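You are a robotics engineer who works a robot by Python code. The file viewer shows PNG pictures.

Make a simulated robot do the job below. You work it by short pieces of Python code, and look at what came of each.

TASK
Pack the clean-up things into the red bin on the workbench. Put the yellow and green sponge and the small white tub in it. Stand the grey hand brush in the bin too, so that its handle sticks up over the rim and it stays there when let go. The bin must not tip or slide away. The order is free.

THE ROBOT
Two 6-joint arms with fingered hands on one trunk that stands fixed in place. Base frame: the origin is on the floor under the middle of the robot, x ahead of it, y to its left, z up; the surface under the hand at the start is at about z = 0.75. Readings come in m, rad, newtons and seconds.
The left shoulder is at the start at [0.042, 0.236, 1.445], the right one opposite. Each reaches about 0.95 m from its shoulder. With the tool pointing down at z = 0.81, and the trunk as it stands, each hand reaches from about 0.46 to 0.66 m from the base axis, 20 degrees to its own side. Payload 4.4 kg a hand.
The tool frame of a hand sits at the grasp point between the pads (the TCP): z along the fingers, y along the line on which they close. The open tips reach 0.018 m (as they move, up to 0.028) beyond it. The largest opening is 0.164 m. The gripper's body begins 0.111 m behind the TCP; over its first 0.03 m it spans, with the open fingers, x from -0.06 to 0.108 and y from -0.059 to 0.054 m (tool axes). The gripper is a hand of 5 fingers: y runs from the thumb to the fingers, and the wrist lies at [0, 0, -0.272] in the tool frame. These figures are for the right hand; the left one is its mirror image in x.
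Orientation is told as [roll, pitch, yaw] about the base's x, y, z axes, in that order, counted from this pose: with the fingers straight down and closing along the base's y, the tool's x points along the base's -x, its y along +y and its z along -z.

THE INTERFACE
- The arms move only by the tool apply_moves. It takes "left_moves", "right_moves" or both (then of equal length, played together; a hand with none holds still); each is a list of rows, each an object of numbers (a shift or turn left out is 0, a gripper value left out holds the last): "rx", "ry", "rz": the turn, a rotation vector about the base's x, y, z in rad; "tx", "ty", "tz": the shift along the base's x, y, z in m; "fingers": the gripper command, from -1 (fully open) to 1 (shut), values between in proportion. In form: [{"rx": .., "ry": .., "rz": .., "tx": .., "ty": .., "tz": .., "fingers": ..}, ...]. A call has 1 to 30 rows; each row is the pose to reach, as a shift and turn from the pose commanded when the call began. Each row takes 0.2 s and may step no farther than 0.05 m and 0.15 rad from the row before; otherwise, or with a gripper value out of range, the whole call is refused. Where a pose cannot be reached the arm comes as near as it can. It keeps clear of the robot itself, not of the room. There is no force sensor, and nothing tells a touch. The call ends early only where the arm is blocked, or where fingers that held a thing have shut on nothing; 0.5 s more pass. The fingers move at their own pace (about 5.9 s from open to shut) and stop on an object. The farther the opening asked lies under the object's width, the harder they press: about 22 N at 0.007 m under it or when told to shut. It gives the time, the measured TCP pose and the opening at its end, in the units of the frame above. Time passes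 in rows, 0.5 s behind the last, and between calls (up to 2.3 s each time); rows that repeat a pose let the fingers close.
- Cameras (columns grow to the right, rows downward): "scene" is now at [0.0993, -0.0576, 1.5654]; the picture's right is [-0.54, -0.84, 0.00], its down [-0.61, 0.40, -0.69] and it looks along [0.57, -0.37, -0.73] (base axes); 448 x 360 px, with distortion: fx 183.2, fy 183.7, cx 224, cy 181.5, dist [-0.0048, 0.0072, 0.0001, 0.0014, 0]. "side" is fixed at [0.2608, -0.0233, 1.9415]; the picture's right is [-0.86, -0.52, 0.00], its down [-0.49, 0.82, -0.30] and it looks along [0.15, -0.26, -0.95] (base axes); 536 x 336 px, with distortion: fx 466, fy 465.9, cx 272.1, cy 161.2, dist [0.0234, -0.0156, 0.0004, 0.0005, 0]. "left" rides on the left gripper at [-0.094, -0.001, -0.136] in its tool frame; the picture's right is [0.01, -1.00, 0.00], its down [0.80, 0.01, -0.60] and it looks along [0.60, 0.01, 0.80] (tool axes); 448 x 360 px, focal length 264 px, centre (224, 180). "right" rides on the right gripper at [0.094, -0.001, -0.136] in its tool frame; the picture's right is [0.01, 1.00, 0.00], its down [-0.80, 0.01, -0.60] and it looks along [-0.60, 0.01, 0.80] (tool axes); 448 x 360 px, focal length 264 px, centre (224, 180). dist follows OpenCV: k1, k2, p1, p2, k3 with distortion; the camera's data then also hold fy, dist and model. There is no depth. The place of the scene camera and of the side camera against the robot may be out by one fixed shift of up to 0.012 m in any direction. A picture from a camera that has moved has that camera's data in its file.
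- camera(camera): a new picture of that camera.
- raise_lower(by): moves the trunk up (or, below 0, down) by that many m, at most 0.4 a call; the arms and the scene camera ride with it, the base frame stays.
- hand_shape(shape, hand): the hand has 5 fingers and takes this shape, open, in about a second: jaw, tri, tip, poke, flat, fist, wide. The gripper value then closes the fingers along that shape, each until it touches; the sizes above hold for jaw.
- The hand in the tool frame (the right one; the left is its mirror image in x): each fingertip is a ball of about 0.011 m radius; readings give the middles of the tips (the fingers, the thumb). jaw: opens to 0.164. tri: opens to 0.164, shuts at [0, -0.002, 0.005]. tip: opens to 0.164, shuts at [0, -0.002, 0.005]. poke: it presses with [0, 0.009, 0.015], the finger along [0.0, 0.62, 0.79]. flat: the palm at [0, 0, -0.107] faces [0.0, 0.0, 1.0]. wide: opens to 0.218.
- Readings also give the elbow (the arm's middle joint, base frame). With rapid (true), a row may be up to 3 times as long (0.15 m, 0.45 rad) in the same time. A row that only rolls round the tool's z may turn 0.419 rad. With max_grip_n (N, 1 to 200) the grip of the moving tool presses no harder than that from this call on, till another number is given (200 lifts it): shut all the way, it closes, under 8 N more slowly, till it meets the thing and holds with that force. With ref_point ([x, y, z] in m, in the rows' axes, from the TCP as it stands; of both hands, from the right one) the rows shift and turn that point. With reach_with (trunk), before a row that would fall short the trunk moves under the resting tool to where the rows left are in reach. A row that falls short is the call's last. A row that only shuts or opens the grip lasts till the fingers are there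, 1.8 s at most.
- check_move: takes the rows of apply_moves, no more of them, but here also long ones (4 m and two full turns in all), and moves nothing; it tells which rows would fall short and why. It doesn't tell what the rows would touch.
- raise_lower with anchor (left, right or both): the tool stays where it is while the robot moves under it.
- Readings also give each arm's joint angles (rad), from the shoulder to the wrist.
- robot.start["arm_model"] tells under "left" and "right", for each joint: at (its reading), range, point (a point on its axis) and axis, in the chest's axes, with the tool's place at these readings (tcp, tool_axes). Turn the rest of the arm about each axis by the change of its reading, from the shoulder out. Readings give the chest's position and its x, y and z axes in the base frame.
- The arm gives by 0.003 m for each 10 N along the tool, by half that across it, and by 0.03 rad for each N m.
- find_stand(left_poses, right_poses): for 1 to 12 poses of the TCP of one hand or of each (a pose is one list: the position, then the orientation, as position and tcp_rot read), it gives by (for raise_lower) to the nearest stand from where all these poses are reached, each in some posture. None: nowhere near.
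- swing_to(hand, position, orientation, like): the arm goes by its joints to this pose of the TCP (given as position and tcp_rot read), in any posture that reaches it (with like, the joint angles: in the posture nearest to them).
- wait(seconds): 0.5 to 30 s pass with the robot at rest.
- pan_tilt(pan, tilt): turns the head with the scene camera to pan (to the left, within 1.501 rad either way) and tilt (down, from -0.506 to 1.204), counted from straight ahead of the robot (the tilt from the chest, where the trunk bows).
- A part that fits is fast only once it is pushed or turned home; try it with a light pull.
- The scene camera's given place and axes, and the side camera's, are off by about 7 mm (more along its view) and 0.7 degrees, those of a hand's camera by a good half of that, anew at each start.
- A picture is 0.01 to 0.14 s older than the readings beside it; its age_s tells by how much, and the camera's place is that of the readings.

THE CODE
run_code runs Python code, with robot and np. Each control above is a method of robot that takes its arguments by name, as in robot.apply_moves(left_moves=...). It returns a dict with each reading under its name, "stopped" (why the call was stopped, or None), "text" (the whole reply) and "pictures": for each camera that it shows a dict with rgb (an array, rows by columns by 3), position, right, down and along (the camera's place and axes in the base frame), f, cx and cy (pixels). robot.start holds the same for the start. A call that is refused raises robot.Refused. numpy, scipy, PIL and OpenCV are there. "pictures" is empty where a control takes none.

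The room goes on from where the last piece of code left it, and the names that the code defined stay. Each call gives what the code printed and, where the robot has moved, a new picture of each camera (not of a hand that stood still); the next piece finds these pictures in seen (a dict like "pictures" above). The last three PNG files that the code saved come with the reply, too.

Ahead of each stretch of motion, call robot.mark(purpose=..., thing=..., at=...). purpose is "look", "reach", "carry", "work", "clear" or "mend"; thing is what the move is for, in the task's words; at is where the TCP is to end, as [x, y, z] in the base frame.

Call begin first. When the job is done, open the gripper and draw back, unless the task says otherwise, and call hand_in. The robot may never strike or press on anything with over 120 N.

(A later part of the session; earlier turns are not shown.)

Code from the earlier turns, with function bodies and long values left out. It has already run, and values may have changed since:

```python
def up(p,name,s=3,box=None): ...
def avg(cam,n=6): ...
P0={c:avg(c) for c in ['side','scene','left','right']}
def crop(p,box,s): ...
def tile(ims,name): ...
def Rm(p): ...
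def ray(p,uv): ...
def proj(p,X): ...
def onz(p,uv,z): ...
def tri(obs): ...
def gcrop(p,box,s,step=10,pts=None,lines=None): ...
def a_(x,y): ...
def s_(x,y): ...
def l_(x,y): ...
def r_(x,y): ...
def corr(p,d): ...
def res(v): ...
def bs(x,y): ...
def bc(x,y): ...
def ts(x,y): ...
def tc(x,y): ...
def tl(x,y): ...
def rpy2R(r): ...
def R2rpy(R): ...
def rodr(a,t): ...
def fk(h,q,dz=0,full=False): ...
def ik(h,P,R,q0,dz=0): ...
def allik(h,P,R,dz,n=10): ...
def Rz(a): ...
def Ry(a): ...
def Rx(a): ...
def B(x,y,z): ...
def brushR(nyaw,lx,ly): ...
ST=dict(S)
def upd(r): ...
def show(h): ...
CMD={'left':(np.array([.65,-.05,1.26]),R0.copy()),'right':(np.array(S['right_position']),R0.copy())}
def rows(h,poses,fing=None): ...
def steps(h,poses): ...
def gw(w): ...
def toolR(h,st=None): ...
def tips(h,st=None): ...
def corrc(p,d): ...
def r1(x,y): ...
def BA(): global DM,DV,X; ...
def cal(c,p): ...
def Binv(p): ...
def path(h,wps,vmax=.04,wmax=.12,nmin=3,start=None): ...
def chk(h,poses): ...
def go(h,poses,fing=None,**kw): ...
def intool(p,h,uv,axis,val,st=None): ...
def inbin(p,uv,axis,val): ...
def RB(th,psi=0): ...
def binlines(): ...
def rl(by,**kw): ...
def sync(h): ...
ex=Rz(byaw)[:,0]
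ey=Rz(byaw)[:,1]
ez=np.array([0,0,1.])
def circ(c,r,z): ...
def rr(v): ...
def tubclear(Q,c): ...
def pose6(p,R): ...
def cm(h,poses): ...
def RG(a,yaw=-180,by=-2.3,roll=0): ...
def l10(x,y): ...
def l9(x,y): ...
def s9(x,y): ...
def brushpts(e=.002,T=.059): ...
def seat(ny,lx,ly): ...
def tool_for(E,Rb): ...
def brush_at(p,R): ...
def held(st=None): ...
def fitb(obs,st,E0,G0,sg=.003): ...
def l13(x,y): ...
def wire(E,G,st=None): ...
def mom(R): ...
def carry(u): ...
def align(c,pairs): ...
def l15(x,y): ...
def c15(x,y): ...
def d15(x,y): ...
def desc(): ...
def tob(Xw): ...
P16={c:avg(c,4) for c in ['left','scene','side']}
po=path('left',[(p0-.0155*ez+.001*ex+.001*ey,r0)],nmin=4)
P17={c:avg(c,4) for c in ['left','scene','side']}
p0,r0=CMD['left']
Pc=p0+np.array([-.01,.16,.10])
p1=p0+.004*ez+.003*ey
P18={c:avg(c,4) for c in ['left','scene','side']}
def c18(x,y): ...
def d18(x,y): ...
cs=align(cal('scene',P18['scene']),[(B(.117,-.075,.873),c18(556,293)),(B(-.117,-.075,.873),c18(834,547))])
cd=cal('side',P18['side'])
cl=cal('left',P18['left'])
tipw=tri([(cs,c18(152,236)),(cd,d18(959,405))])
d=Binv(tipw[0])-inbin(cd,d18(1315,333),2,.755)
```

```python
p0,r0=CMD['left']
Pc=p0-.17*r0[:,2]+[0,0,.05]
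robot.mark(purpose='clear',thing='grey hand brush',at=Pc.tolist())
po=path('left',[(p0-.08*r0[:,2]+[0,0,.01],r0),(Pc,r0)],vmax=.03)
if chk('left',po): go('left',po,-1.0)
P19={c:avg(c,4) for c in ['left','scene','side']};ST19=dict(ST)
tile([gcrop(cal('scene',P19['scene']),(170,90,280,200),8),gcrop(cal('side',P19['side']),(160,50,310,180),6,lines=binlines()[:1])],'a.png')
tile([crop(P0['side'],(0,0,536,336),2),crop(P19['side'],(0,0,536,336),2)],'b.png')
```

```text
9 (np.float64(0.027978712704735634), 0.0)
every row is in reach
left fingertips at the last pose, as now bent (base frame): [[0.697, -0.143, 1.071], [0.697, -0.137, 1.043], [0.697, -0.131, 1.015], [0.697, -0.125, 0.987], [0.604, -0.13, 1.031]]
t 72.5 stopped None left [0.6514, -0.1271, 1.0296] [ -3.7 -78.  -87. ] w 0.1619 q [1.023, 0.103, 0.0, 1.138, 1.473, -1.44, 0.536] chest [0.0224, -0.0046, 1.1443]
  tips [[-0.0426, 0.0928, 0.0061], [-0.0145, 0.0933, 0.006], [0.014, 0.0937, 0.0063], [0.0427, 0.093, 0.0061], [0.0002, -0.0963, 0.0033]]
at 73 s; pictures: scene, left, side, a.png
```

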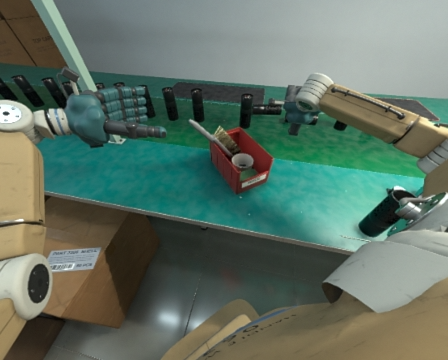

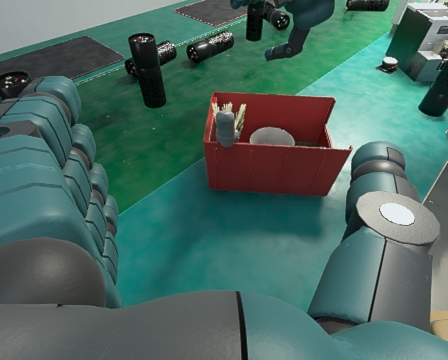

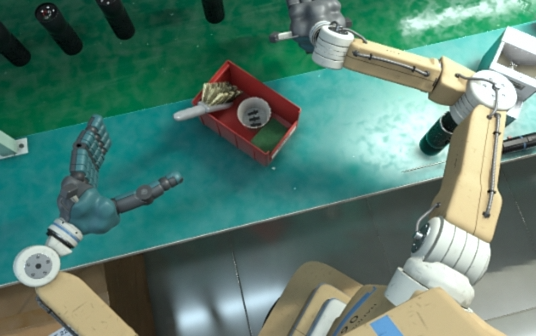

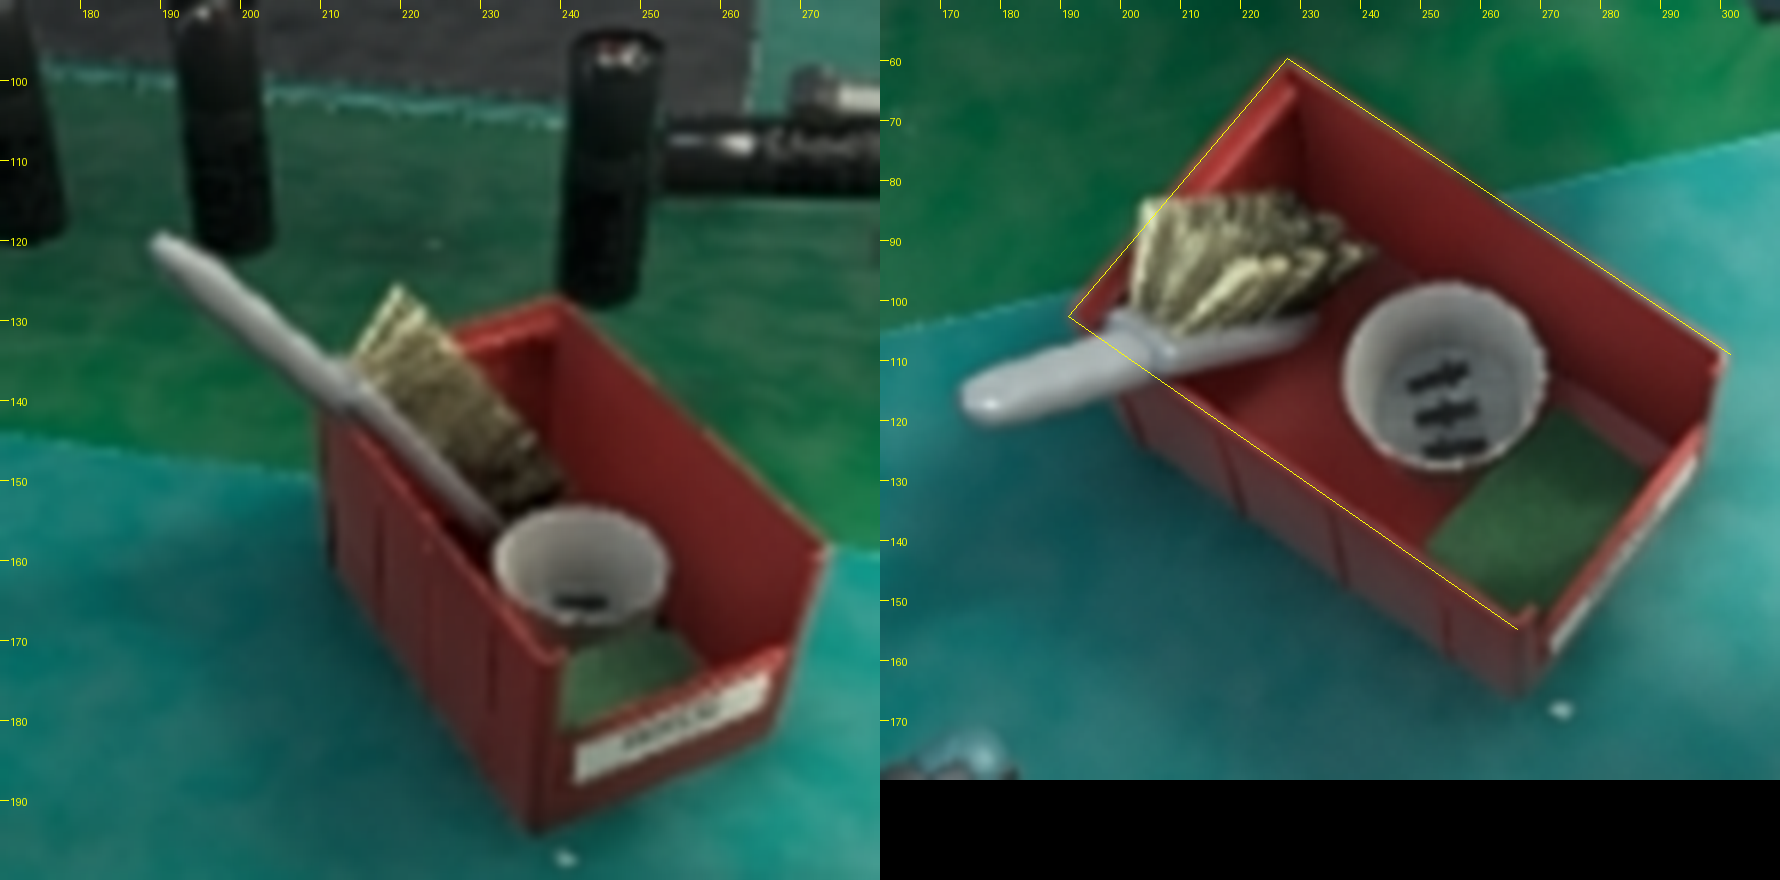

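Request:
hand_in()

```text
Handed in.
```

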